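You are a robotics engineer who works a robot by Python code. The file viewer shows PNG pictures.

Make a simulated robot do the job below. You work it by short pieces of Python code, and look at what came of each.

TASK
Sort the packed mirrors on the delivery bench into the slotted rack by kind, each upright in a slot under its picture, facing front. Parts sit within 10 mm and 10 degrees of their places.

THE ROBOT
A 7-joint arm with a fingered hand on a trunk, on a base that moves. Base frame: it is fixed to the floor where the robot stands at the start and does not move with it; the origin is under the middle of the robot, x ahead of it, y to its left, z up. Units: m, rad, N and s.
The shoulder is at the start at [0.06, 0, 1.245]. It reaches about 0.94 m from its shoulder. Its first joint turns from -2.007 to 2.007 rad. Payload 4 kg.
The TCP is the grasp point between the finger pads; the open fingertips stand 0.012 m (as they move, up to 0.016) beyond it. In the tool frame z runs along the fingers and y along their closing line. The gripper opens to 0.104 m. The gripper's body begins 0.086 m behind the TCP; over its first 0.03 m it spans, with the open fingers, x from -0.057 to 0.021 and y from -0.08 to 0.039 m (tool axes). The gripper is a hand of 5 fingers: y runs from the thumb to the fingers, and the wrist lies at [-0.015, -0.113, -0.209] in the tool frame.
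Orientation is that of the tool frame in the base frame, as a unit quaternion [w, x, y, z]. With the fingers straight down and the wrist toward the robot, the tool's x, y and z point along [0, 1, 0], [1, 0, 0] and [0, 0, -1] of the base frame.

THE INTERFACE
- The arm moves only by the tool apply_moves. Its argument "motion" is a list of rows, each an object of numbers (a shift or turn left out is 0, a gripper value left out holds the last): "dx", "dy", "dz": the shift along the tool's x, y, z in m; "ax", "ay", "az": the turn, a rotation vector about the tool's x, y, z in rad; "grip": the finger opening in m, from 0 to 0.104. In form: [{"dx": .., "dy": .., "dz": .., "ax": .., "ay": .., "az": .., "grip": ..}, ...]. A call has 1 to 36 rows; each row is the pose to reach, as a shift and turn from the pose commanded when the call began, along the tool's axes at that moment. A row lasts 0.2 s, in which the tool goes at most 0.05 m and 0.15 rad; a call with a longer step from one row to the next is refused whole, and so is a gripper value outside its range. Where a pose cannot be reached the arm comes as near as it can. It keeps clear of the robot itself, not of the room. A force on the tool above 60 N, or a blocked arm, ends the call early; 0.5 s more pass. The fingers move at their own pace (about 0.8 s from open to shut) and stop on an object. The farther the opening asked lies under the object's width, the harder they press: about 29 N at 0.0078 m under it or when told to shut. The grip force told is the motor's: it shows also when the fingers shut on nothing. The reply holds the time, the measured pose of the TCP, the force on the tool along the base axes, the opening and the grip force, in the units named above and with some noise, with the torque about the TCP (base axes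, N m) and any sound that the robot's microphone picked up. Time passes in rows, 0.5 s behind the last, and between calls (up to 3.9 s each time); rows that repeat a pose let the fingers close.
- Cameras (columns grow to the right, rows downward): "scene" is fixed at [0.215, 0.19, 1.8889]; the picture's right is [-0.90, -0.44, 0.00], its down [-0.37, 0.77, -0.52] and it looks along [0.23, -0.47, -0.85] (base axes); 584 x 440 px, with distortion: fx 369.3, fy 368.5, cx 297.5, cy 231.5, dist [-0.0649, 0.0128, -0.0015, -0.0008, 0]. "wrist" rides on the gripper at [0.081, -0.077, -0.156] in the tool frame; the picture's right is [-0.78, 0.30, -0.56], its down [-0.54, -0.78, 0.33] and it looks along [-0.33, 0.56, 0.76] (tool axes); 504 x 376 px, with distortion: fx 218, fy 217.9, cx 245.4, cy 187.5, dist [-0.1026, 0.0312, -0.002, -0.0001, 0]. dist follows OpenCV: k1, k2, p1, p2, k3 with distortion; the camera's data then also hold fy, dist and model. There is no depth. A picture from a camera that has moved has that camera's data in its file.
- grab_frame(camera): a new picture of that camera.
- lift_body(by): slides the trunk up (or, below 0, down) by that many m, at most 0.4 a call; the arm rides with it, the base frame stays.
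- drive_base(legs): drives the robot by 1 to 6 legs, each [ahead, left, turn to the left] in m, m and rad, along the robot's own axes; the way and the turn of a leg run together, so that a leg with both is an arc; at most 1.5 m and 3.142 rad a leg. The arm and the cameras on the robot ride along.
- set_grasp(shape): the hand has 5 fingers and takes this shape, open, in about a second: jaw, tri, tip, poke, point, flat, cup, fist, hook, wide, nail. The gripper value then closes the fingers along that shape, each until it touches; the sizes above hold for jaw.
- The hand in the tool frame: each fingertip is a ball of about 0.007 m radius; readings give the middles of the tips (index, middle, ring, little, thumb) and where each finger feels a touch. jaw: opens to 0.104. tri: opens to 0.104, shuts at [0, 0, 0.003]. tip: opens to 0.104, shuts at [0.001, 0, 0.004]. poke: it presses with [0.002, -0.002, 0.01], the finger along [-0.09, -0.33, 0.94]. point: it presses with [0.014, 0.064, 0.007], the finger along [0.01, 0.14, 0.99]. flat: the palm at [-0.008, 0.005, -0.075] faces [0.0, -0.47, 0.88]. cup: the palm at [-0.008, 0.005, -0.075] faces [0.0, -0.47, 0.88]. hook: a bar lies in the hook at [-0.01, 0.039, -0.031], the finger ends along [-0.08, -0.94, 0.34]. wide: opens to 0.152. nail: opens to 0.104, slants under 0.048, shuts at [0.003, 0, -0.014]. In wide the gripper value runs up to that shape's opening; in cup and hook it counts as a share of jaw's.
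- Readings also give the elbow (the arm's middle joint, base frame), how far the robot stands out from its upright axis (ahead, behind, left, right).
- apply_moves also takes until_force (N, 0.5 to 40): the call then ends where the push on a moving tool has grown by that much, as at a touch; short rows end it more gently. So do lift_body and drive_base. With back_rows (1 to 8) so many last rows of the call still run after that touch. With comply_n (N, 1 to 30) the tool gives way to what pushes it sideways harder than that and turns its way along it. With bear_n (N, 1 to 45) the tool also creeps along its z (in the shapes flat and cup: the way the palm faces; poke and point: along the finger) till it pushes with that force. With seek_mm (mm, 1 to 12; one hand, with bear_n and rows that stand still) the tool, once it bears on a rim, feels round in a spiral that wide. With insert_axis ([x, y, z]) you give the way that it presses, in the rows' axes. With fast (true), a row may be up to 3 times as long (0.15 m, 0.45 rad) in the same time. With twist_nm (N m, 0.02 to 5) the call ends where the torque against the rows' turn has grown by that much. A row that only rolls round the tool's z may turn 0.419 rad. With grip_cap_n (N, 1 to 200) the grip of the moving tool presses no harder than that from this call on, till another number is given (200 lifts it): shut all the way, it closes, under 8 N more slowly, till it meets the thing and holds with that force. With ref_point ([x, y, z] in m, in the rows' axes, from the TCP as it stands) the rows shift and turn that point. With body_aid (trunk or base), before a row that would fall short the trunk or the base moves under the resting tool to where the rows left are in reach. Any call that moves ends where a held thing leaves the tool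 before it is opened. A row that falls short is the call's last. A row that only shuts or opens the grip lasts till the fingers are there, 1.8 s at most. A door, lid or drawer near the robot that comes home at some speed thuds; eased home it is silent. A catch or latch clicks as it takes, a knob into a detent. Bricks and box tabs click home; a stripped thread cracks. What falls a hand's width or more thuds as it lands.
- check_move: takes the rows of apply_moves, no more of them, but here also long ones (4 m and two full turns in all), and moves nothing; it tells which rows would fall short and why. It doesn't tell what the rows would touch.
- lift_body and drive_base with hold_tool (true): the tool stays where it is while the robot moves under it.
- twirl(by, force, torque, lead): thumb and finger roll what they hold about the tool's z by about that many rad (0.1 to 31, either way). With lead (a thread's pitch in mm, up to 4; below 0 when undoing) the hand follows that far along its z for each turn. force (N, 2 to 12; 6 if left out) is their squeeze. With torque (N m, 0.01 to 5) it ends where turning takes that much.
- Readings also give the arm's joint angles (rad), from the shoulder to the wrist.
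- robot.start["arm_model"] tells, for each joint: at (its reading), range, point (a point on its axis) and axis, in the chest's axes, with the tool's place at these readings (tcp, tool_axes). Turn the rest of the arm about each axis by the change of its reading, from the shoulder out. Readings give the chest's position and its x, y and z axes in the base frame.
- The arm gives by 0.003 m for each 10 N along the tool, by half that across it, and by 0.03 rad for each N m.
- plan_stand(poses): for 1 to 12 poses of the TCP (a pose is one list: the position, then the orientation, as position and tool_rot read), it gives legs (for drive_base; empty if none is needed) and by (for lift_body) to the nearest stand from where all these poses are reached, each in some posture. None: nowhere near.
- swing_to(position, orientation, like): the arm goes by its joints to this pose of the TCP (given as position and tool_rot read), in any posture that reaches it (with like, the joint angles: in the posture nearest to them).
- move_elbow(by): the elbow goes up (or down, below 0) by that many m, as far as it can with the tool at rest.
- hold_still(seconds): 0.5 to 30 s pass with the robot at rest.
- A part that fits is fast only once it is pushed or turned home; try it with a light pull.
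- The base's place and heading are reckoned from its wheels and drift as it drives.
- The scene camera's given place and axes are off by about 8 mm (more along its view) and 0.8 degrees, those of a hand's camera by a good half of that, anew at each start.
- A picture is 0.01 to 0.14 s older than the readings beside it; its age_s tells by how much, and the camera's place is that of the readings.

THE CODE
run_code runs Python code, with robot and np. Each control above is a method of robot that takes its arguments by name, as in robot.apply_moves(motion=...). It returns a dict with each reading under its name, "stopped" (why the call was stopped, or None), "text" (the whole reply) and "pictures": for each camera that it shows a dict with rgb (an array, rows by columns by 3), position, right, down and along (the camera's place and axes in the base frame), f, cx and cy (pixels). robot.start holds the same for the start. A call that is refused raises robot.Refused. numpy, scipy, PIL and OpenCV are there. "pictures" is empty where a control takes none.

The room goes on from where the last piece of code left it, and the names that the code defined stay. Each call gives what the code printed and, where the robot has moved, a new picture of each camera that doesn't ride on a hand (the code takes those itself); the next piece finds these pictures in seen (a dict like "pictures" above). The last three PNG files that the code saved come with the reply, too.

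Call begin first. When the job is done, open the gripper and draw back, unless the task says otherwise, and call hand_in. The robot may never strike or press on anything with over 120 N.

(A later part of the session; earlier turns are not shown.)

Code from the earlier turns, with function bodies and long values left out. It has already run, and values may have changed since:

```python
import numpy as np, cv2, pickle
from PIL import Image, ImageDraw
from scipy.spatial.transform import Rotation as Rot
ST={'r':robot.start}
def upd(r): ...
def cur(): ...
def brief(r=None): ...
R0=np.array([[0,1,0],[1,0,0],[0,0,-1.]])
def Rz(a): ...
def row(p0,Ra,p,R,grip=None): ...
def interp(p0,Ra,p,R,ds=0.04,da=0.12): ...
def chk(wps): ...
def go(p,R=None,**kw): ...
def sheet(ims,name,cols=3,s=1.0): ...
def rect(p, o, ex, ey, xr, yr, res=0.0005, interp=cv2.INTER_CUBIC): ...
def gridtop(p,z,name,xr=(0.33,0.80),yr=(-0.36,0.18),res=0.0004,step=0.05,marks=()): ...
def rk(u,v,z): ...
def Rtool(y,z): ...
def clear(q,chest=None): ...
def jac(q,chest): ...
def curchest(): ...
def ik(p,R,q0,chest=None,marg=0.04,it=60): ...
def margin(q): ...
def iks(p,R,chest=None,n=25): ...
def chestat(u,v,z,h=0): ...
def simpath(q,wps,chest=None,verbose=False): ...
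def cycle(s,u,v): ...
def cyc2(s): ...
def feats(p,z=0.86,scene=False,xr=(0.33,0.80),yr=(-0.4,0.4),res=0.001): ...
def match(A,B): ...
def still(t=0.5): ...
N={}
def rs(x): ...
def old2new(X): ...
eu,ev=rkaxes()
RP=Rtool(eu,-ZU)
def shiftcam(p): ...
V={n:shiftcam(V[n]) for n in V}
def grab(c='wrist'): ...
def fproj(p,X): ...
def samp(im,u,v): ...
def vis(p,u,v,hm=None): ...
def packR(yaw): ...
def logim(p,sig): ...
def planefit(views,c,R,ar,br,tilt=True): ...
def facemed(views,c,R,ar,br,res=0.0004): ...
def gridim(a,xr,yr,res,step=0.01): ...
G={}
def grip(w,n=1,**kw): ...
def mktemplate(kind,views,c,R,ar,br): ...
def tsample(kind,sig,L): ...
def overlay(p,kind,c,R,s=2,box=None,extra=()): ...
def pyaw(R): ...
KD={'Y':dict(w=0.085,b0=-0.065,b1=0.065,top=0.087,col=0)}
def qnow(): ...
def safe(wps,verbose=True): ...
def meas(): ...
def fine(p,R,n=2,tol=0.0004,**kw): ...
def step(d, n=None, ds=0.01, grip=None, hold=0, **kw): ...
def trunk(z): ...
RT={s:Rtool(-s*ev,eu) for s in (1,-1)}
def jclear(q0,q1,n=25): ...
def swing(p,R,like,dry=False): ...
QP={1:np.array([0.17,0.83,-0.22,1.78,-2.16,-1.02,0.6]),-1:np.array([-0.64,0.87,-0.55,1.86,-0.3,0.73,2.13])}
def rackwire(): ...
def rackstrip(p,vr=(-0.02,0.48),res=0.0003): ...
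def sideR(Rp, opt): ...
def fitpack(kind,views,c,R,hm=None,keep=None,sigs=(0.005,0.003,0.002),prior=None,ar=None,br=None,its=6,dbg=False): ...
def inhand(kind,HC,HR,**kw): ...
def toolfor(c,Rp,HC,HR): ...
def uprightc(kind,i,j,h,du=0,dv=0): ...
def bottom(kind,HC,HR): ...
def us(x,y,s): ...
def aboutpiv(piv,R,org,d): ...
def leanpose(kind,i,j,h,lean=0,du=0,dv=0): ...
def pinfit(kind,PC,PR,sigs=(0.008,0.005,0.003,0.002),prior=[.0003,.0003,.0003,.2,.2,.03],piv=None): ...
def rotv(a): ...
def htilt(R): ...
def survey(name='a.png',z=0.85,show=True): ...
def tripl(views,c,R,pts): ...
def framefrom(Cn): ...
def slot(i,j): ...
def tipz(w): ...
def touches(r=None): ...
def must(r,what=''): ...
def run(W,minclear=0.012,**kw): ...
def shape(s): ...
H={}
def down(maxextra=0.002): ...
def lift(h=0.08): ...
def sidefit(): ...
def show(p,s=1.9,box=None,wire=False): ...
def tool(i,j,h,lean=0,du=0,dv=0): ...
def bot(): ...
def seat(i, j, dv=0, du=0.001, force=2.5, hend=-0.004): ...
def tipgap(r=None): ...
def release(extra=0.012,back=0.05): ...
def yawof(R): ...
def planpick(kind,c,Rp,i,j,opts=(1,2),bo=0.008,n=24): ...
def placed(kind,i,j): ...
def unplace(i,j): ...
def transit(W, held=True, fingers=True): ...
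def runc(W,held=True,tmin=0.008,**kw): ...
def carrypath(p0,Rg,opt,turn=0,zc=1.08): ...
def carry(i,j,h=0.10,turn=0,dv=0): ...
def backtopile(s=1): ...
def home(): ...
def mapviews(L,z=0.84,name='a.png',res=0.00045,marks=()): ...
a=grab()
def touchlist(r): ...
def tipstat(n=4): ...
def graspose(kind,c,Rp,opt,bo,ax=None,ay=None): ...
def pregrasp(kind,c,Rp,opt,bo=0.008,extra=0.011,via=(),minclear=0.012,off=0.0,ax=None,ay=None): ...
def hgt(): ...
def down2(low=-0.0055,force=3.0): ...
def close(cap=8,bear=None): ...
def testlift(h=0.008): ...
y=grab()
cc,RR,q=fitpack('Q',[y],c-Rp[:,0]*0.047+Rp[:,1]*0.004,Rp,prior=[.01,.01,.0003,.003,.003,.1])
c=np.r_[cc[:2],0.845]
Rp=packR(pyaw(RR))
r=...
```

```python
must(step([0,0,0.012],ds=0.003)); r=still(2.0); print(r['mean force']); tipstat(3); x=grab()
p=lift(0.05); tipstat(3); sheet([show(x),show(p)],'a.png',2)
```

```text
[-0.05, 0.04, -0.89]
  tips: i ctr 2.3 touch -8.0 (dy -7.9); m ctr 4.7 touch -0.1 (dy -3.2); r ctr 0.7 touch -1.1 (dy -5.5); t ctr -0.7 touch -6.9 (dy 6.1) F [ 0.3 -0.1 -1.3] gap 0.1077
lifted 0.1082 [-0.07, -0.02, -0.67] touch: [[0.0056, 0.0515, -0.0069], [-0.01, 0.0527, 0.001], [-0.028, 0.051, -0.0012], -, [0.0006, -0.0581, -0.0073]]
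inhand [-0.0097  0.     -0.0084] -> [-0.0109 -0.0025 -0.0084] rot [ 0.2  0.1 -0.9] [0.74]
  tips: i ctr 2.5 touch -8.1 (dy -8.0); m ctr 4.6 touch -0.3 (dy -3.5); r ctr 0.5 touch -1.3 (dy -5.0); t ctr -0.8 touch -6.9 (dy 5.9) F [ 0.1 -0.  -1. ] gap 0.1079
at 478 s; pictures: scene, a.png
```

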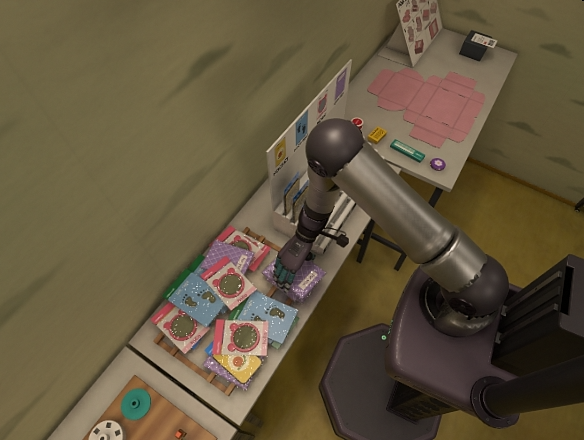

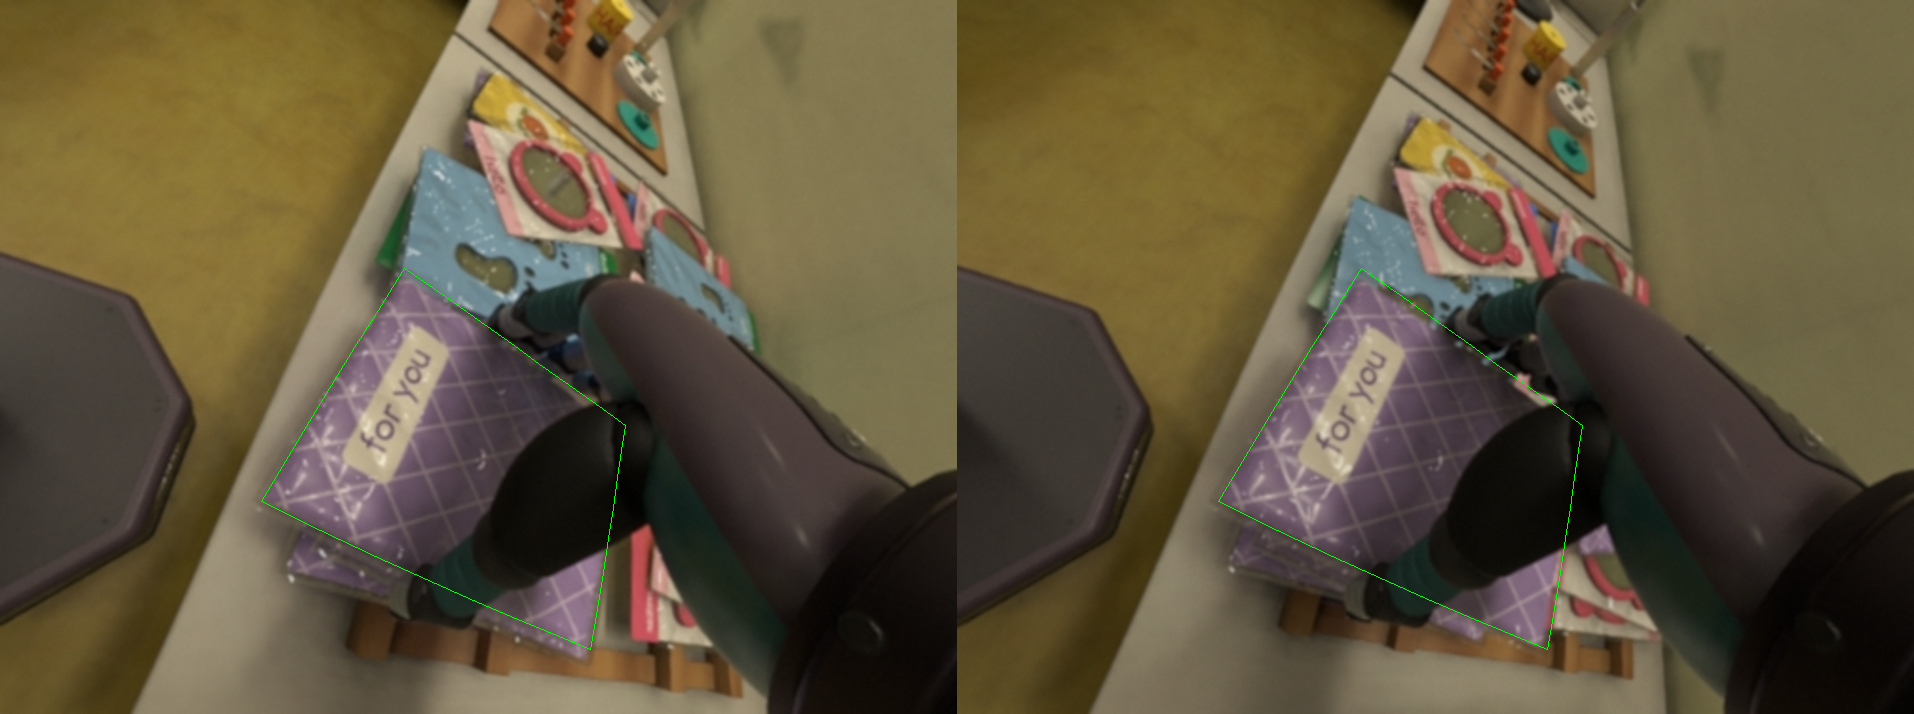

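```python
grip(0.0,1,grip_cap_n=8); tipstat(3)
def strip2(p,vr,rows,res=0.0002,dz=0.0):
    L=[]
    for i in rows:
        u=0.0322*i; a=rect(p,rk(u,0,0.8415+0.018*i+dz),ev,eu,vr,(-0.009,0.009),res)[0]
        a=np.clip((a.astype(float)-np.median(a))*2+128,0,255).astype(np.uint8)
        im=Image.fromarray(a); d=ImageDraw.Draw(im)
        for v in np.arange(np.ceil(vr[0]/.01)*.01,vr[1],0.01): d.line([(v-vr[0])/res,0,(v-vr[0])/res,8],fill=(255,0,0)); d.text(((v-vr[0])/res+2,0),'%d'%round(v*1000),fill=(255,0,0))
        L.append(im)
    return L
sheet(strip2(V['r2'],(0.2,0.48),(0,1,2))+strip2(V['r3'],(0.2,0.48),(0,1,2))+strip2(N['k4'],(0.2,0.48),(0,1,2))+strip2(V['r4'],(0.2,0.48),(1,2,3))+strip2(a,(0.2,0.48),()),'a.png',1)
```

```text
tips: i ctr 2.2 touch -8.4 (dy -7.5); m ctr 4.6 touch -0.0 (dy -2.5); r ctr 1.4 touch -1.3 (dy -4.8); t ctr -1.6 touch -7.1 (dy 6.1) F [-0.   0.2 -1.2] gap 0.1067
at 480 s; pictures: scene, a.png
```

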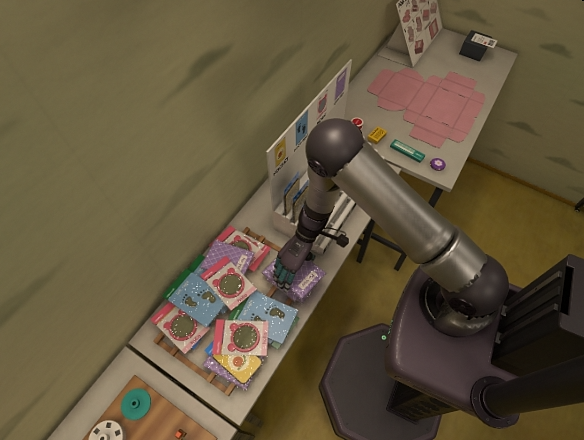

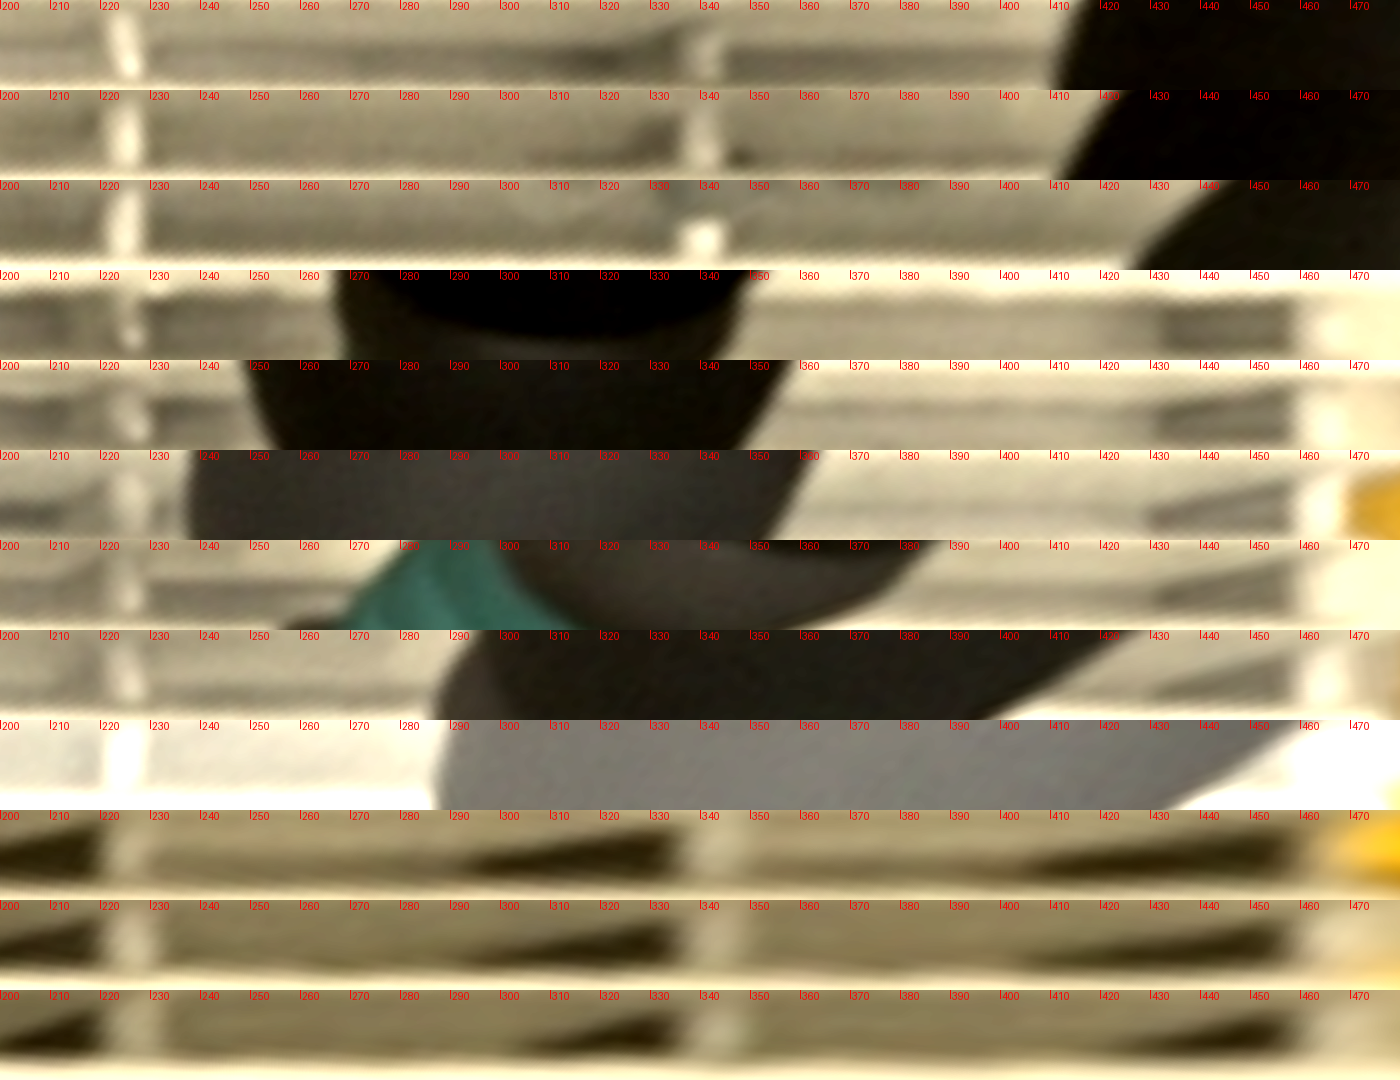

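```python
VD=[0.0,0.0995,0.225,0.3405,0.4635]; VC=[0.0498,0.1622,0.2828,0.402]; KD['B']['w']=0.102
p=carry(4,3,0.07); tipstat(3); show(p,wire=True).save('a.png'); print(bot()-slot(4,3))
```

```text
inhand [-0.0097  0.     -0.0084] -> [-0.0113 -0.0035 -0.0083] rot [-1.1  0.1  0.3] [0.67]
  tips: i ctr 3.0 touch -4.1 (dy -7.8); m ctr 3.6 touch 3.0 (dy -3.6); r ctr 0.7 touch -0.2 (dy -5.9); l ctr -15.7 touch -11.2 (dy -0.8); t ctr -0.5 touch -5.0 (dy 6.2) F [ 0.2  0.  -0.9] gap 0.1082
[-0.0074 -0.0002  0.0696]
at 501 s; pictures: scene, a.png
```

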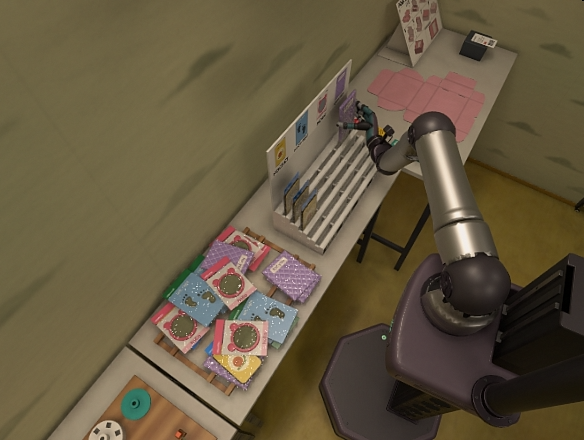

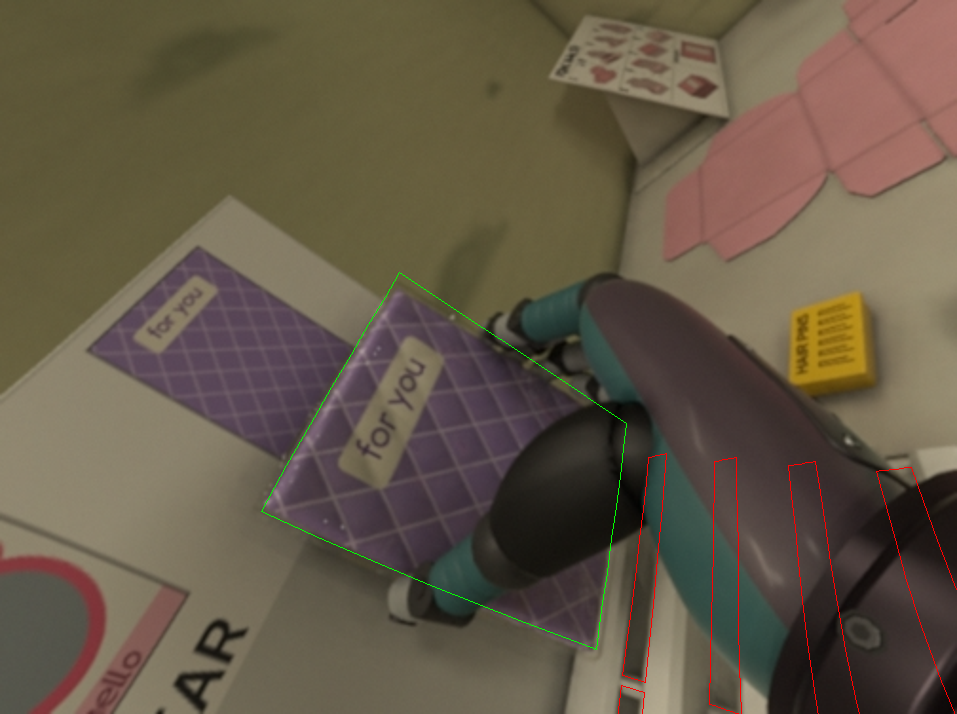

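```python
def freefit(p):
    tp,tR=p['tp'],p['tR']; cc,RR,q=fitpack(H['kind'],[p],tp+tR@H['HC0'],tR@H['HR0'],prior=[.005,.005,.005,.1,.1,.1],sigs=(0.004,0.0025,0.0015))
    HC,HR=tR.T@(cc-tp),tR.T@RR; print('free',HC,np.degrees(cv2.Rodrigues(H['HR0'].T@HR)[0].ravel()).round(1),q,'bottom',HC+HR@[0,KD[H['kind']]['b0'],0]); return HC,HR
freefit(x); freefit(p); still(3); p2=grab(); freefit(p2); tipstat(4)
```

```text
free [-0.011  -0.0027 -0.0094] [ 0.4  0.3 -1.3] [0.75] bottom [-0.083  -0.0044 -0.0126]
free [-0.0128 -0.0021 -0.0052] [-3.4 -0.6 -0.2] [0.68] bottom [-0.0844 -0.0023 -0.0132]
free [-0.0126 -0.0023 -0.0064] [-4.6  0.1 -0.3] [0.67] bottom [-0.084  -0.0028 -0.0159]
  tips: i ctr 3.0 touch -3.6 (dy -8.2); m ctr 3.6 touch 3.2 (dy -3.3); r ctr -0.1 touch -0.2 (dy -5.7); l ctr -16.0 touch -9.8 (dy 0.2); t ctr -0.5 touch -4.6 (dy 6.4) F [-0.3  0.3 -0.8] gap 0.1082
at 505 s; pictures: scene
```

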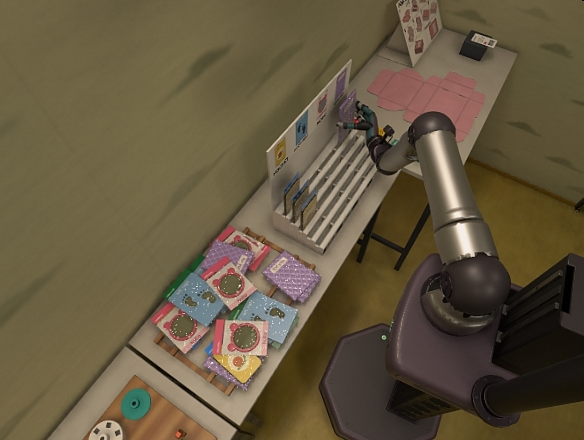

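```python
H['HC']=np.array([-0.0127,-0.0023,-0.0061]); H['HR']=H['HR0']@Rot.from_rotvec(np.radians([-4,-0.3,-0.3])).as_matrix()
def seat4(j,i=4,lean=0,tries=((0,0),(-0.0025,0),(0.0025,0),(0,0.002),(0,-0.002)),force=2.2,hend=-0.004,du0=0,dv0=0):
    must(go(*tool(i,j,0.045,lean,du0,dv0),ds=0.012,until_force=4),'approach')
    for du,dv in tries:
        fine(*tool(i,j,0.037,lean,du0+du,dv0+dv),until_force=4); b0=bot()-slot(i,j)
        r=step([0,0,0.020-b0[2]],ds=0.0012,until_force=force); b=bot()-slot(i,j); print('try',du,dv,b0,'->',b,'stopped' if r['stopped'] else 'free',r['contact_force'])
        if b[2]<0.0245: break
        step([0,0,0.037-b[2]],n=2)
    else: raise RuntimeError('not in')
    if hend is None: return b[2]
    r=step([0,0,hend-b[2]],ds=0.0015,until_force=2.5); b=bot()-slot(i,j); F=still(1.0)['mean force']
    print('seat',b,'stopped' if r['stopped'] else 'no stop',F,touches()); return b[2]
z=seat4(3); p=grab(); freefit(p); show(p,wire=True).save('a.png')
```

```text
try 0 0 [-0.     -0.0011  0.037 ] -> [-0.0003  0.0008  0.0197] free [0.3, 0.0, -0.5]
seat [-0.0011  0.0016  0.0012] stopped [0.51, -0.03, 0.52] touch: [[0.0076, 0.0509, -0.0029], [-0.0089, 0.0506, 0.0031], [-0.0283, 0.0502, -0.0001], [-0.0493, 0.046, -0.0304], [0.0016, -0.0596, -0.0049]]
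free [-0.0112 -0.0037 -0.0105] [-8.3  2.8 -1.1] [0.68] bottom [-0.0818 -0.0049 -0.0247]
at 516 s; pictures: scene, a.png
```

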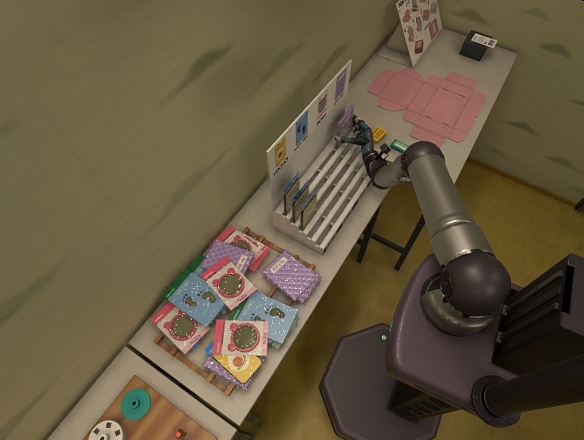

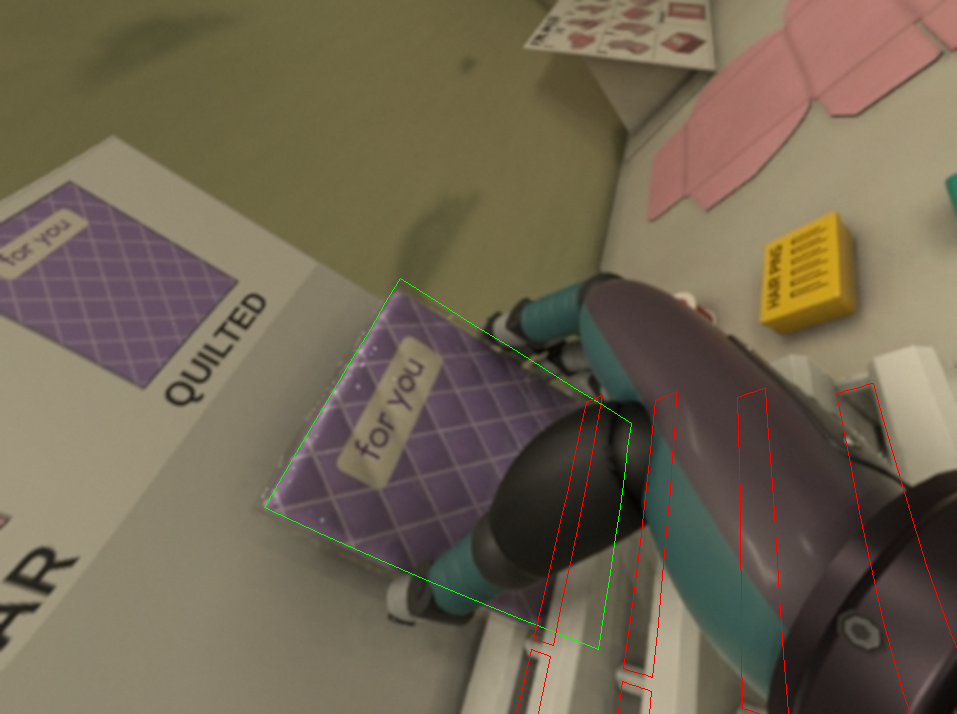

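```python
release(); placed('Q',4,3); still(); a=grab(); home(); SVW=survey()
sheet([overlay(a,'Q',*leanpose('Q',4,3,0),1.9),overlay(SVW[1],None,0,0,1.9)],'a.png',2)
cc,RR,q=fitpack('Q',SVW,np.array([0.457,-0.228,0.837]),packR(-14)); print(cc,RR[:,2],pyaw(RR),q); G['Q3']=(cc,RR)
gridtop(SVW[1],0.837,'b.png',xr=(0.36,0.6),yr=(-0.32,-0.05),res=0.0003,step=0.01,marks=[cc+RR@[a_*0.055,b_*0.072,0] for a_ in(-1,1) for b_ in (-1,1)])
```

```text
open 0.1211 no touch
home q [ 1.15   1.253  1.368  2.079 -1.044  0.656 -0.548]
swing q [-0.01  0.54 -0.17  2.08 -1.95 -0.78  0.81] 0.0001 ((0.197, 'board', 18), np.float64(0.987), np.float64(0.004))
t 539.8 pos [0.4241, -0.1127, 1.0804] F [-0.5, -0.1, 0.3] w 0.1221 gf 0.1 q [-0.003, 0.536, -0.169, 2.077, -1.958, -0.787, 0.813] stop None
q [-0.696  1.114 -0.609  1.161 -2.485 -0.984  1.862]
[ 0.4566 -0.2249  0.8377] [ 0.0139 -0.0142  0.9998] -15.50329359048163 [0.71 0.68 0.75]
at 545 s; pictures: scene, a.png, b.png
```

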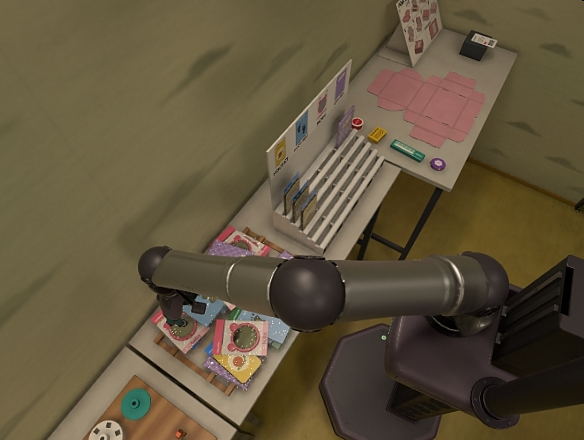

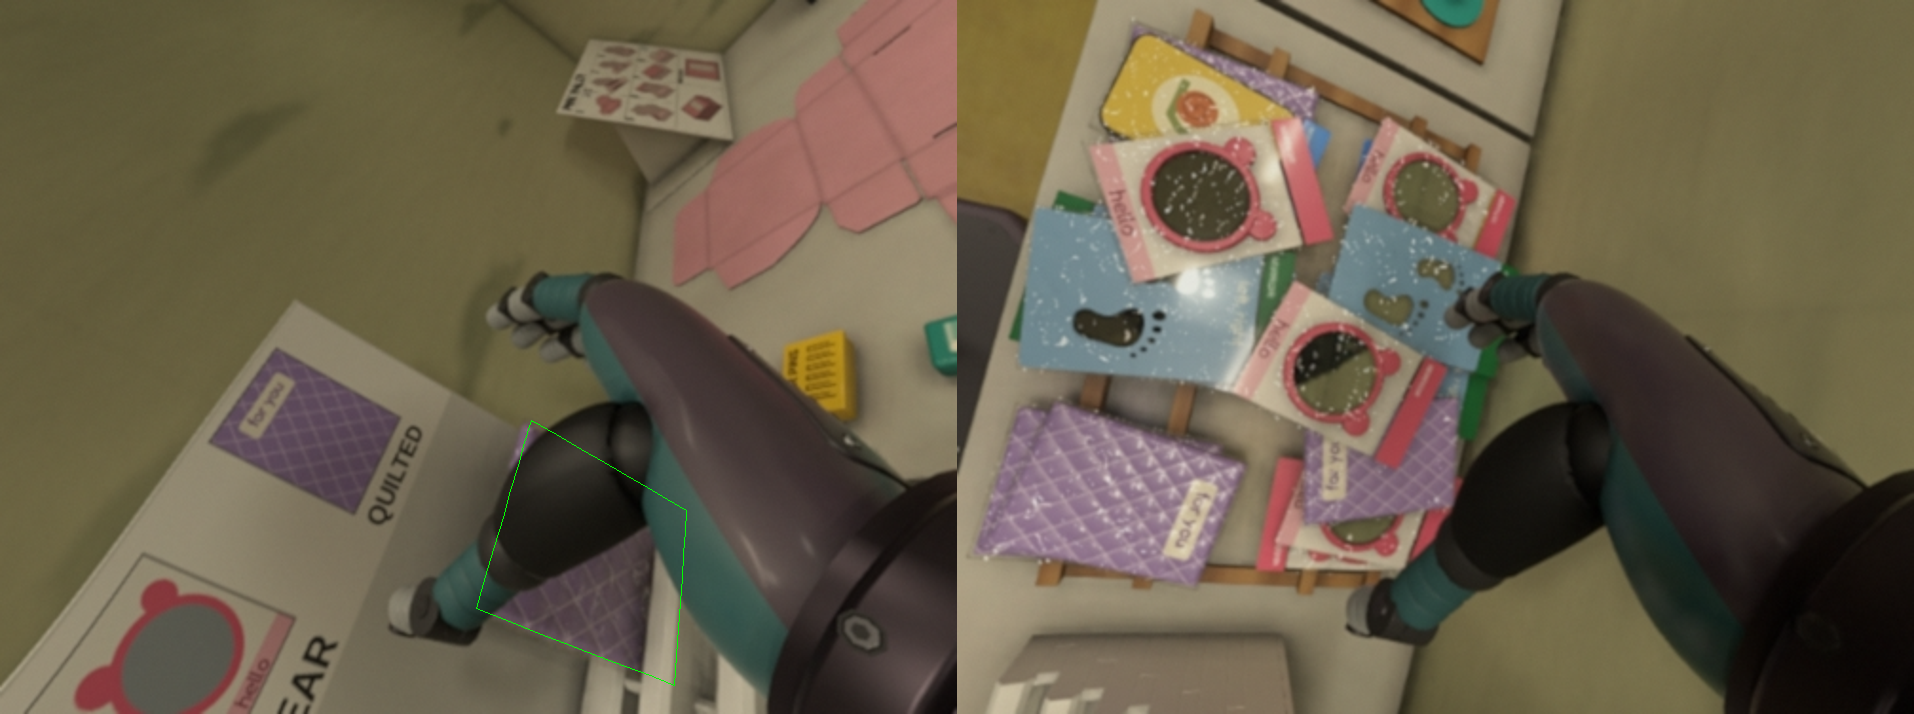

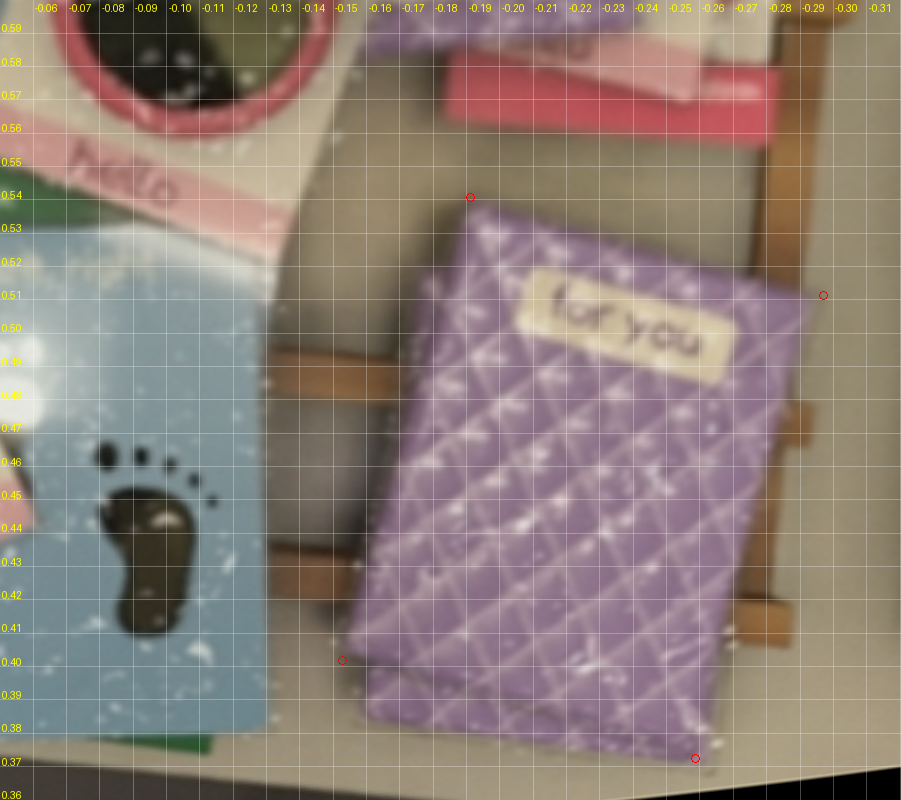

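```python
def sidefit():
    p=grab(); tp,tR=p['tp'],p['tR']
    cc,RR,q=fitpack(H['kind'],[p],tp+tR@H['HC0'],tR@H['HR0'],prior=[.002,.002,.0012,.08,.015,.02],sigs=(0.004,0.0025,0.0015))
    H['HC'],H['HR']=tR.T@(cc-tp),tR.T@RR
    print('inhand',H['HC0'],'->',H['HC'],'rot',np.degrees(cv2.Rodrigues(H['HR0'].T@H['HR'])[0].ravel()).round(1),q); return p
def turnto(pg,Rg,h=0.12):
    mid=rk(0.0,-0.22,1.04); y0=yawof(cur()[1]); y1=yawof(Rg); n=int(np.ceil(abs(y1-y0)/80))
    W=[(mid,Rz(y0)@R0)]+[(mid,Rz(y0+(y1-y0)*(k+1)/n)@R0) for k in range(n)]+[(pg+[0,0,h],Rg)]
    runc(W,held=False); print('q',qnow())
def checkcarry(kind,pg,Rg,opt,i,j,hh=0.085,turn=0):
    s=1 if opt==1 else -1
    W=[(pg,Rg)]+carrypath(pg,Rg,opt,turn)+[(rk(*(slot(i,j)+[-0.008,0,hh+0.1])),RT[s]),(rk(*(slot(i,j)+[0,0,hh])),RT[s])]
    q,o=simpath(qnow(),W); t=chk(W)['text'].split('\n')[0]; print('carry:',t[:300],'margin',round(min(a[0] for a in o),2),'clear',[a[1] for a in o if a[1][0]<0.04])
    if 'every' not in t: raise RuntimeError('carry not reachable')
c=np.r_[G['Q3'][0][:2],0.837]; Rp=packR(pyaw(G['Q3'][1])); pg,Rg=graspose('Q',c,Rp,2,0.012,-0.8,3)
turnto(pg,Rg); checkcarry('Q',pg,Rg,2,3,3)
pregrasp('Q',c,Rp,2,bo=0.012,extra=0.010,ax=-0.8,ay=3); down2(low=-0.005,force=2.5); close(6)
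```

```text
q [ 0.03  0.7  -0.2   1.98 -1.93 -0.84  0.67] m 0.44 e 0.000 jump 0.19 (0.158, 'board', 18) elb [-0.16 -0.16  1.56]
  q [-0.22  0.59 -0.25  2.29 -0.61 -0.44  0.46] m 0.37 e 0.000 jump 0.15 (0.167, 'board', 18) elb [-0.2  -0.2   1.58]
  q [-1.16  0.93 -0.96  2.17  0.61  0.16  0.74] m 0.35 e 0.000 jump 0.14 (0.214, 'p20', 2) elb [-0.3  -0.41  1.5 ]
  q [-1.19  1.33 -1.24  1.78  0.7   1.13  1.6 ] m 0.51 e 0.000 jump 0.10 (0.206, 'wall', 0) elb [-0.29 -0.47  1.37]
  q [-0.95  1.49 -1.12  1.75  0.82  0.86  1.51] m 0.81 e 0.000 jump 0.06 (0.128, 'p20', 2) elb [-0.21 -0.44  1.32]
Traceback (most recent call last):
  File "code87", line 17, in <module>
    turnto(pg,Rg); checkcarry('Q',pg,Rg,2,3,3)
    ~~~~~~^^^^^^^
  File "code87", line 10, in turnto
    runc(W,held=False); print('q',qnow())
    ~~~~^^^^^^^^^^^^^^
RuntimeError: path: would fall short: row 5 (row 5: joint 7 at its end (1 is at the shoulder); short by 0.007 m and 0.349 rad; another posture of the arm reaches the last pose; with body_aid the robot looks for a place from which the rows are in reach) (0.128, 'p20', 2)
at 545 s; pictures: scene
```

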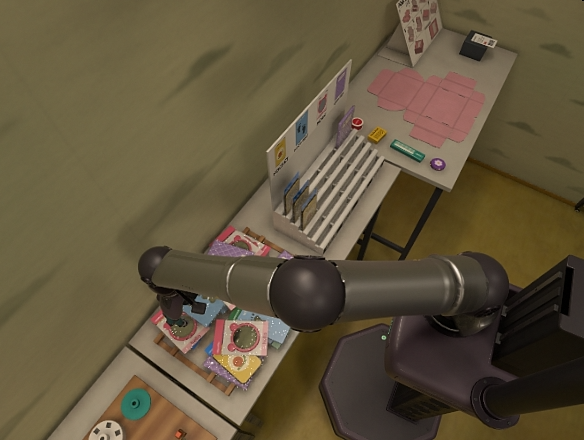

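```python
PH=rk(-0.02,-0.24,1.08)
def turnto(pg,Rg,h=0.12):
    y1=yawof(Rg)
    if y1<0:
        runc([(PH,Rz(75)@RP)],held=False); q=swing(PH,Rz(y1)@R0,QP[-1],dry=True); c_=jclear(qnow(),q)
        if c_[0][0]<0.06 or c_[1]<0.96: raise RuntimeError('swing unsafe')
        must(swing(PH,Rz(y1)@R0,QP[-1]))
    runc([(pg+[0,0,h+0.05],Rg),(pg+[0,0,h],Rg)],held=False); print('q',qnow())
turnto(pg,Rg); checkcarry('Q',pg,Rg,2,3,3)
pregrasp('Q',c,Rp,2,bo=0.012,extra=0.010,ax=-0.8,ay=3); down2(low=-0.005,force=2.5); close(6)
```

```text
swing q [-0.83  0.74 -0.54  1.82 -0.18  1.07  2.31] 0.0 ((0.171, 'board', 2), np.float64(1.072), np.float64(0.101))
swing q [-0.83  0.74 -0.54  1.82 -0.18  1.07  2.31] 0.0 ((0.171, 'board', 2), np.float64(1.072), np.float64(0.101))
t 550.4 pos [0.4248, -0.1124, 1.0803] F [-0.6, 0.2, 0.0] w 0.1221 gf 0.0 q [-0.829, 0.735, -0.532, 1.82, -0.188, 1.066, 2.321] stop None
q [-0.574  1.082 -0.541  1.749 -0.185  0.686  2.246]
carry: every row is in reach margin 0.14 clear [(0.028, 'w2', 2)]
  q [-0.56  1.14 -0.53  1.73 -0.18  0.66  2.26] m 0.74 e 0.000 jump 0.05 (0.123, 'p20', 2) elb [-0.14 -0.34  1.44]
  q [-0.53  1.4  -0.48  1.56 -0.14  0.58  2.34] m 0.66 e 0.000 jump 0.07 (0.094, 'table', 2) elb [-0.11 -0.35  1.35]
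gap 0.1196
down: h -0.0049 free no touch [0.1, 0.3, 0.7]
closed h -0.0035 6.0 [0.06, 0.66, 2.46] None
  tips: i ctr 1.6 touch -2.0 (dy -6.2); m ctr 3.0 touch 2.9 (dy -5.1); t ctr 1.1 touch -3.2 (dy 7.7) F [0.  0.6 2.7] gap 0.1092
at 564 s; pictures: scene
```

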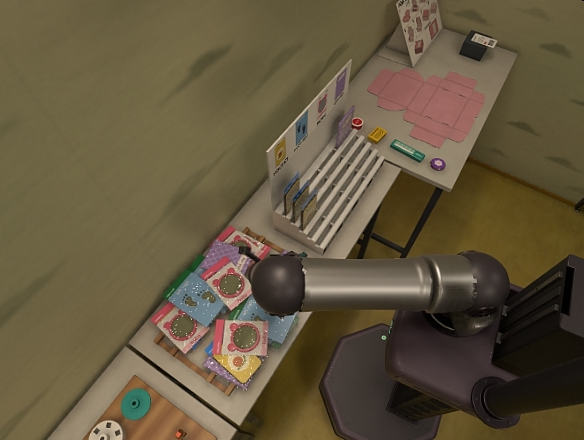

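```python
testlift(0.012); p=lift(0.06); tipstat(3); show(p).save('a.png')
```

```text
tips: i ctr 0.9 touch -2.8 (dy -7.3); m ctr 3.0 touch 2.8 (dy -6.1); r ctr -0.9 touch -1.5 (dy -5.9); t ctr 1.1 touch -2.2 (dy 7.0) F [-0.2 -0.2 -0.7] gap 0.1098
  tips: i ctr 0.9 touch -3.3 (dy -6.6); m ctr 3.2 touch 2.9 (dy -5.7); r ctr -0.7 touch -1.5 (dy -5.5); t ctr 0.9 touch -2.1 (dy 6.6) F [-0.4  0.3 -0.8] gap 0.1090
lifted 0.1057 [0.09, 0.22, -0.66] touch: [[0.0069, 0.054, -0.002], [-0.0112, 0.0544, 0.0031], [-0.0269, 0.0546, -0.0011], -, [0.0002, -0.0556, -0.0008]]
inhand [-0.01    0.     -0.0041] -> [-0.0092 -0.0003 -0.0028] rot [ 2.4 -0.  -0. ] [0.7]
  tips: i ctr 2.2 touch -2.4 (dy -5.5); m ctr 3.5 touch 4.1 (dy -4.2); r ctr 0.4 touch -0.3 (dy -5.5); t ctr 0.3 touch -0.2 (dy 7.4) F [-0.5 -0.4 -1.2] gap 0.1086
at 575 s; pictures: scene, a.png
```

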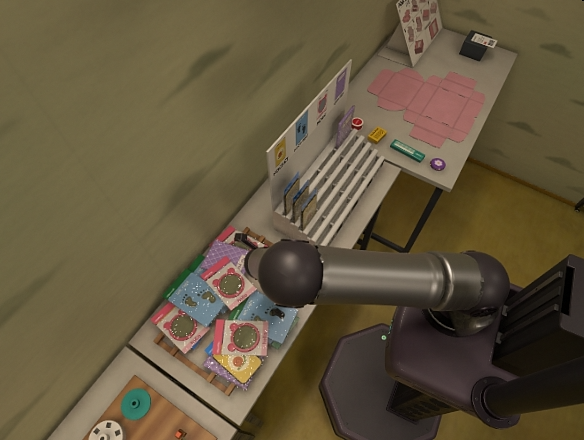

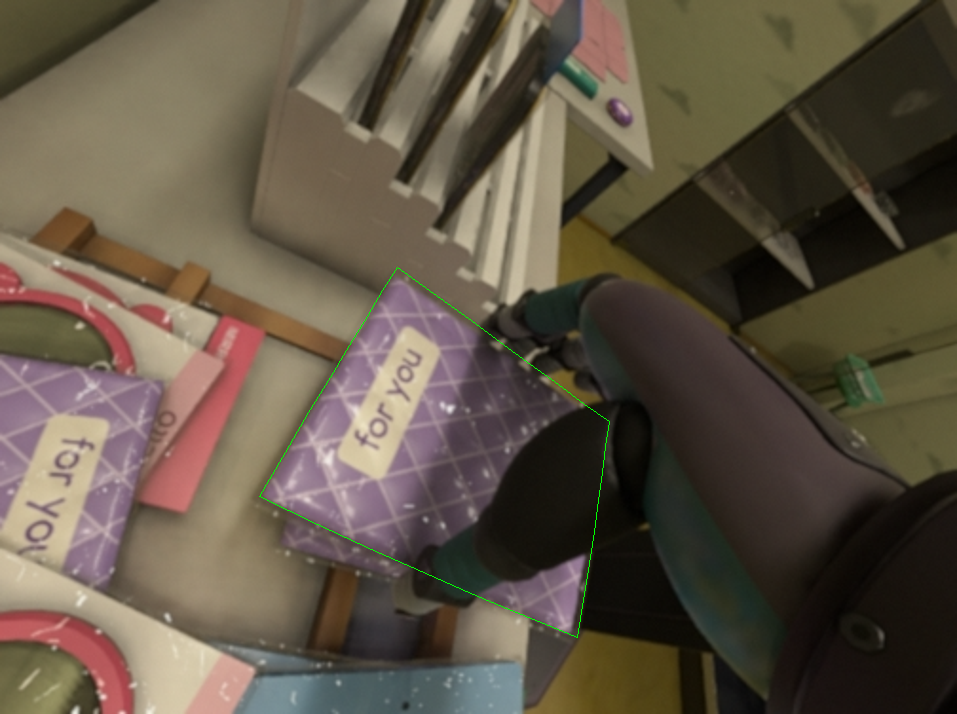

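```python
step([0,0,0.004-hgt()],ds=0.012); print(hgt())
def creep(t=4):
    tipstat(4); still(t); tipstat(4)
def fitnow():
    p=grab(); freefit(p)
creep(); fitnow()
grip(0.0,1,grip_cap_n=12); print('cap 12',ST['r']['grip_force']); creep(); fitnow()
```

```text
0.003286463738848666
  tips: i ctr 1.0 touch -1.9 (dy -6.8); m ctr 3.2 touch 4.0 (dy -5.9); r ctr 0.5 touch 0.0 (dy -5.1); t ctr 0.3 touch -1.0 (dy 6.3) F [ 0.2 -0.2 -1.2] gap 0.1087
  tips: i ctr 1.6 touch -2.4 (dy -6.5); m ctr 3.2 touch 3.2 (dy -4.7); r ctr -0.7 touch -1.0 (dy -7.3); t ctr 0.8 touch -0.7 (dy 5.8) F [-0.   0.1 -1.1] gap 0.1076
free [-0.0091  0.0003 -0.0026] [ 3.5 -1.2 -0.3] [0.7] bottom [-0.0811 -0.0002 -0.002 ]
cap 12 12.6
  tips: i ctr 2.3 touch -0.2 (dy -6.1); m ctr 4.6 touch 4.0 (dy -4.4); r ctr 0.2 touch 0.1 (dy -5.4); t ctr 1.6 touch 2.1 (dy 5.7) F [ 0.1  0.1 -1.2] gap 0.1068
  tips: i ctr 1.8 touch 1.0 (dy -6.2); m ctr 4.6 touch 4.0 (dy -4.3); r ctr 0.1 touch 0.3 (dy -5.4); t ctr 1.3 touch 2.1 (dy 4.5) F [-0.1  0.1 -0.8] gap 0.1064
free [-0.0094 -0.0006 -0.0004] [-0.8 -0.6 -0.7] [0.69] bottom [-0.0812 -0.0015 -0.0052]
at 591 s; pictures: scene
```

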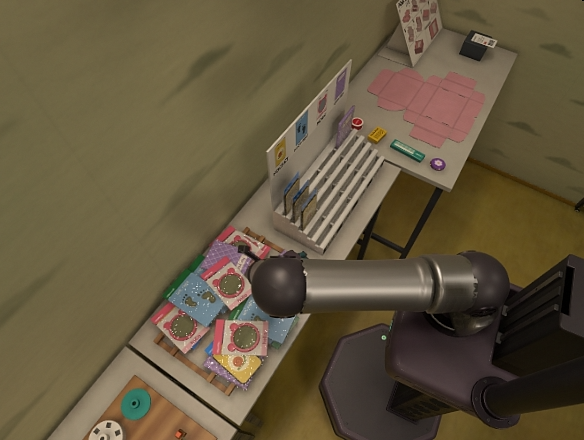

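```python
r=step([0,0,-0.006],ds=0.001,until_force=2); print(hgt(),r['stopped']); grip(0.120); step([0,0,0.002],n=1)
r=step([0,0,-0.008-hgt()],ds=0.001,until_force=2.5,hold=1); print(hgt(),r['stopped'],touches(r))
p=grab(); cc,RR,q=fitpack('Q',[p],c,Rp,prior=[.01,.01,.0003,.003,.003,.1]); print(cc-c,pyaw(RR)); H['c']=np.r_[cc[:2],c[2]]
close(5); must(step([0,0,0.016],ds=0.004,hold=3)); print(ST['r']['contact_force']); tipstat(2); H['HC0']=H['HC'].copy(); H['HR0']=H['HR'].copy(); p=sidefit(); show(p).save('a.png')
```

```text
0.0009038306648880834 stopped in row 6: the force on the tool changed by as much as was asked; the commanded pose now lies on the row's line, as far along as the tool got
-0.007244676778782155 None no touch
[0.0022 0.0026 0.    ] -16.250995707757156
closed h -0.0074 4.4 [-0.83, -0.31, 3.13] None
  tips: i ctr 1.9 touch -4.5 (dy -8.1); m ctr 3.6 touch 3.0 (dy -6.1); r ctr -1.1 touch 1.6 (dy -5.4); t ctr -1.7 touch -6.8 (dy 6.8) F [-0.  -0.9  3.2] gap 0.1112
[-0.5, 0.4, 2.1]
  tips: i ctr 4.5 touch 9.5 (dy 1.5); m ctr 3.4 touch 10.1 (dy 0.3); t ctr 1.6 touch 0.4 (dy 7.2) F [0.1 0.4 3.1] gap 0.0971
inhand [-0.0098  0.     -0.0079] -> [-0.0063  0.0021 -0.0065] rot [ 0.4 -0.4 -0.7] [0.6]
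at 603 s; pictures: scene, a.png
```

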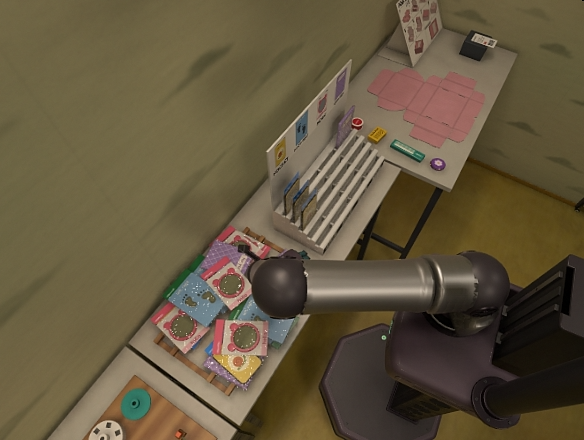

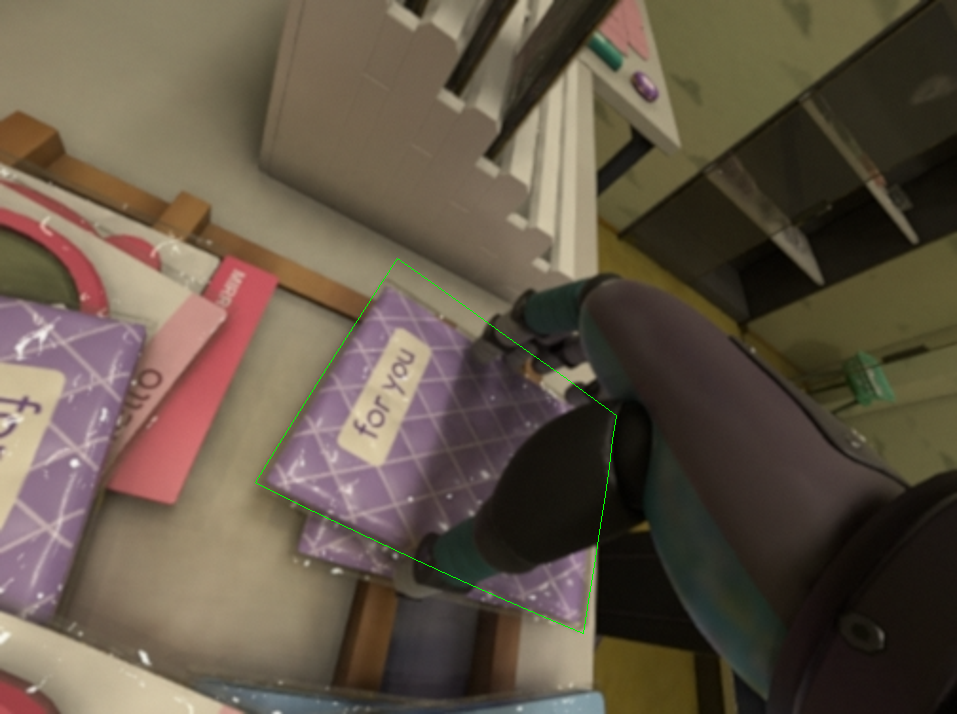

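```python
step([0,0,0.003],n=1); grip(0.122); step([0,0,0.06]); still(); y=grab()
cc,RR,q=fitpack('Q',[y],H['c'],Rp,prior=[.01,.01,.0003,.003,.003,.1]); print(cc-c,pyaw(RR),q)
c=np.r_[cc[:2],0.837]; Rp=packR(pyaw(RR))
gridtop(y,0.829,'a.png',xr=(0.36,0.6),yr=(-0.32,-0.1),res=0.0003,step=0.01,marks=[c+Rp@[a_*0.055,b_*0.072,0] for a_ in(-1,1) for b_ in (-1,1)])
```

```text
[ 0.001  -0.0087 -0.0001] -17.34312533795527 [0.7]
at 607 s; pictures: scene, a.png
```

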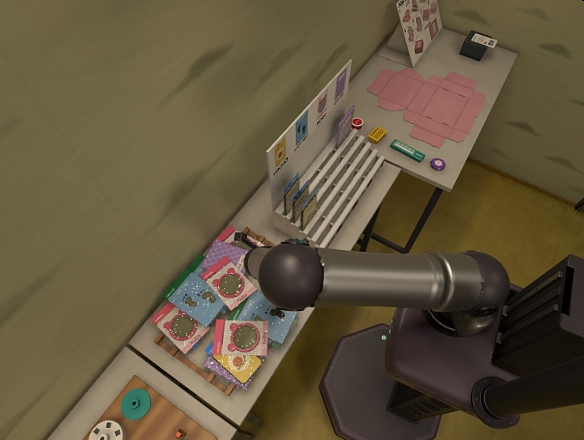

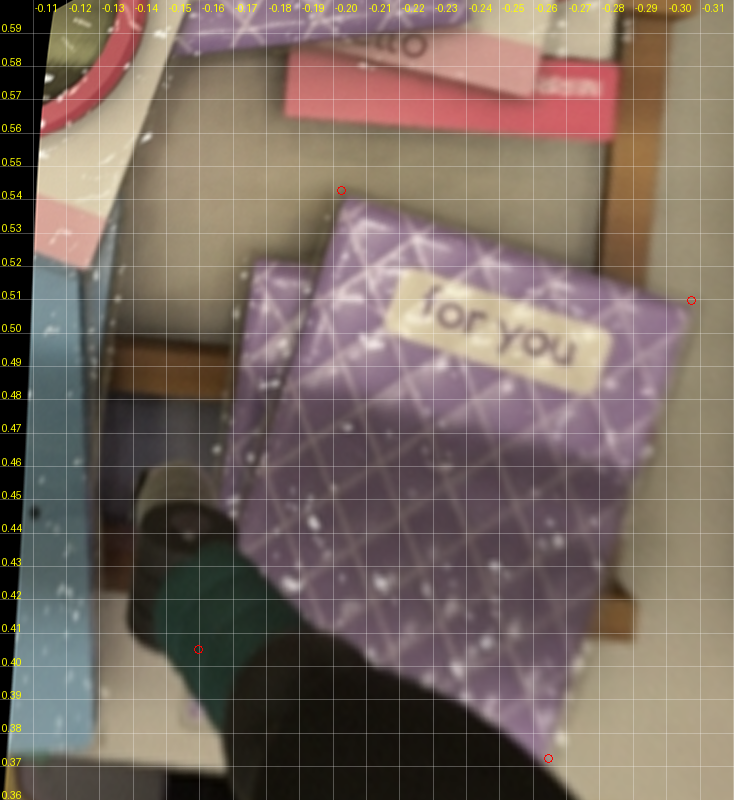

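```python
def slide(d,dyaw=0,up=0.0,ds=0.003):
    tp,tR=meas(); Rr=Rz(dyaw); c=H['c']; d=np.array(d,float)
    T=(c+d+Rr@(tp-c)+[0,0,up],Rr@tR); L=interp(tp,tR,*T,ds,0.03)
    assert len(L)<=36
    r=upd(robot.apply_moves(motion=[row(tp,tR,x,y) for x,y in L],until_force=4)); print('slide',r['stopped'],r['contact_force'])
    H['c']=c+d; H['Rp']=Rr@H['Rp']; H['Rg']=Rr@H['Rg']
def refit(kind,c,Rp,views=None):
    cc,RR,q=fitpack(kind,views or [grab()],c,Rp,prior=[.01,.01,.0003,.003,.003,.1]); print('refit',cc-c,round(pyaw(RR),1),q)
    return np.r_[cc[:2],c[2]],packR(pyaw(RR))
pregrasp('Q',c,Rp,2,bo=0.012,extra=0.010,ax=0.5,ay=3); down2(low=-0.005,force=2.2)
if H['touched']: step([0,0,0.002],n=1,hold=1)
close(4); slide(-Rp[:,0]*0.013,4); grip(0.120)
c,Rp=refit('Q',H['c'],H['Rp']); pg,Rg=graspose('Q',c,Rp,2,0.012,-0.8,3); H.update(c=c,Rp=Rp,Rg=Rg); fine(pg+[0,0,0.0],Rg,until_force=3)
r=step([0,0,-0.006-hgt()],ds=0.001,until_force=2.2,hold=1); print(hgt(),r['stopped'],touches(r))
close(6); testlift(0.012)
```

```text
q [-0.54  1.14 -0.53  1.73 -0.14  0.65  2.24] m 0.75 e 0.000 jump 0.04 (0.112, 'p20', 2) elb [-0.13 -0.33  1.44]
  q [-0.5   1.4  -0.48  1.57 -0.1   0.57  2.31] m 0.69 e 0.000 jump 0.07 (0.094, 'table', 2) elb [-0.1  -0.34  1.35]
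gap 0.1202
down: h -0.0059 free no touch [0.4, -0.1, 0.1]
closed h -0.0052 3.9 [0.36, 0.79, 3.75] None
  tips: i ctr 2.8 touch -4.4 (dy -7.4); m ctr 3.2 touch 3.0 (dy -6.2); r ctr 0.2 touch 0.1 (dy -6.1); t ctr 0.0 touch 0.8 (dy 4.0) F [0.6 1.2 3.1] gap 0.1103
slide None [0.4, -0.7, 2.1]
refit [-0.0003  0.0019 -0.    ] -13.5 [0.69]
-0.005305079620392283 None touch: [-, -, -, -, [-0.0001, -0.0649, 0.0046]]
closed h -0.0045 6.1 [-0.08, 1.21, 5.11] None
  tips: i ctr 2.1 touch -2.0 (dy -6.6); m ctr 5.1 touch 4.0 (dy -6.8); r ctr -0.7 touch -0.1 (dy -5.9); t ctr -0.2 touch -0.2 (dy 4.4) F [0.2 1.5 5. ] gap 0.1090
  tips: i ctr 2.1 touch -0.4 (dy -6.5); m ctr 5.1 touch 4.2 (dy -6.7); r ctr -0.7 touch -0.1 (dy -5.1); t ctr -0.6 touch -2.1 (dy 5.9) F [ 0.3 -0.4 -0.7] gap 0.1088
  tips: i ctr 2.1 touch -1.4 (dy -6.5); m ctr 5.1 touch 3.9 (dy -6.8); r ctr -0.7 touch -1.1 (dy -5.6); t ctr 0.2 touch -2.1 (dy 6.2) F [ 0.2 -0.3 -1. ] gap 0.1089
at 635 s; pictures: scene
```

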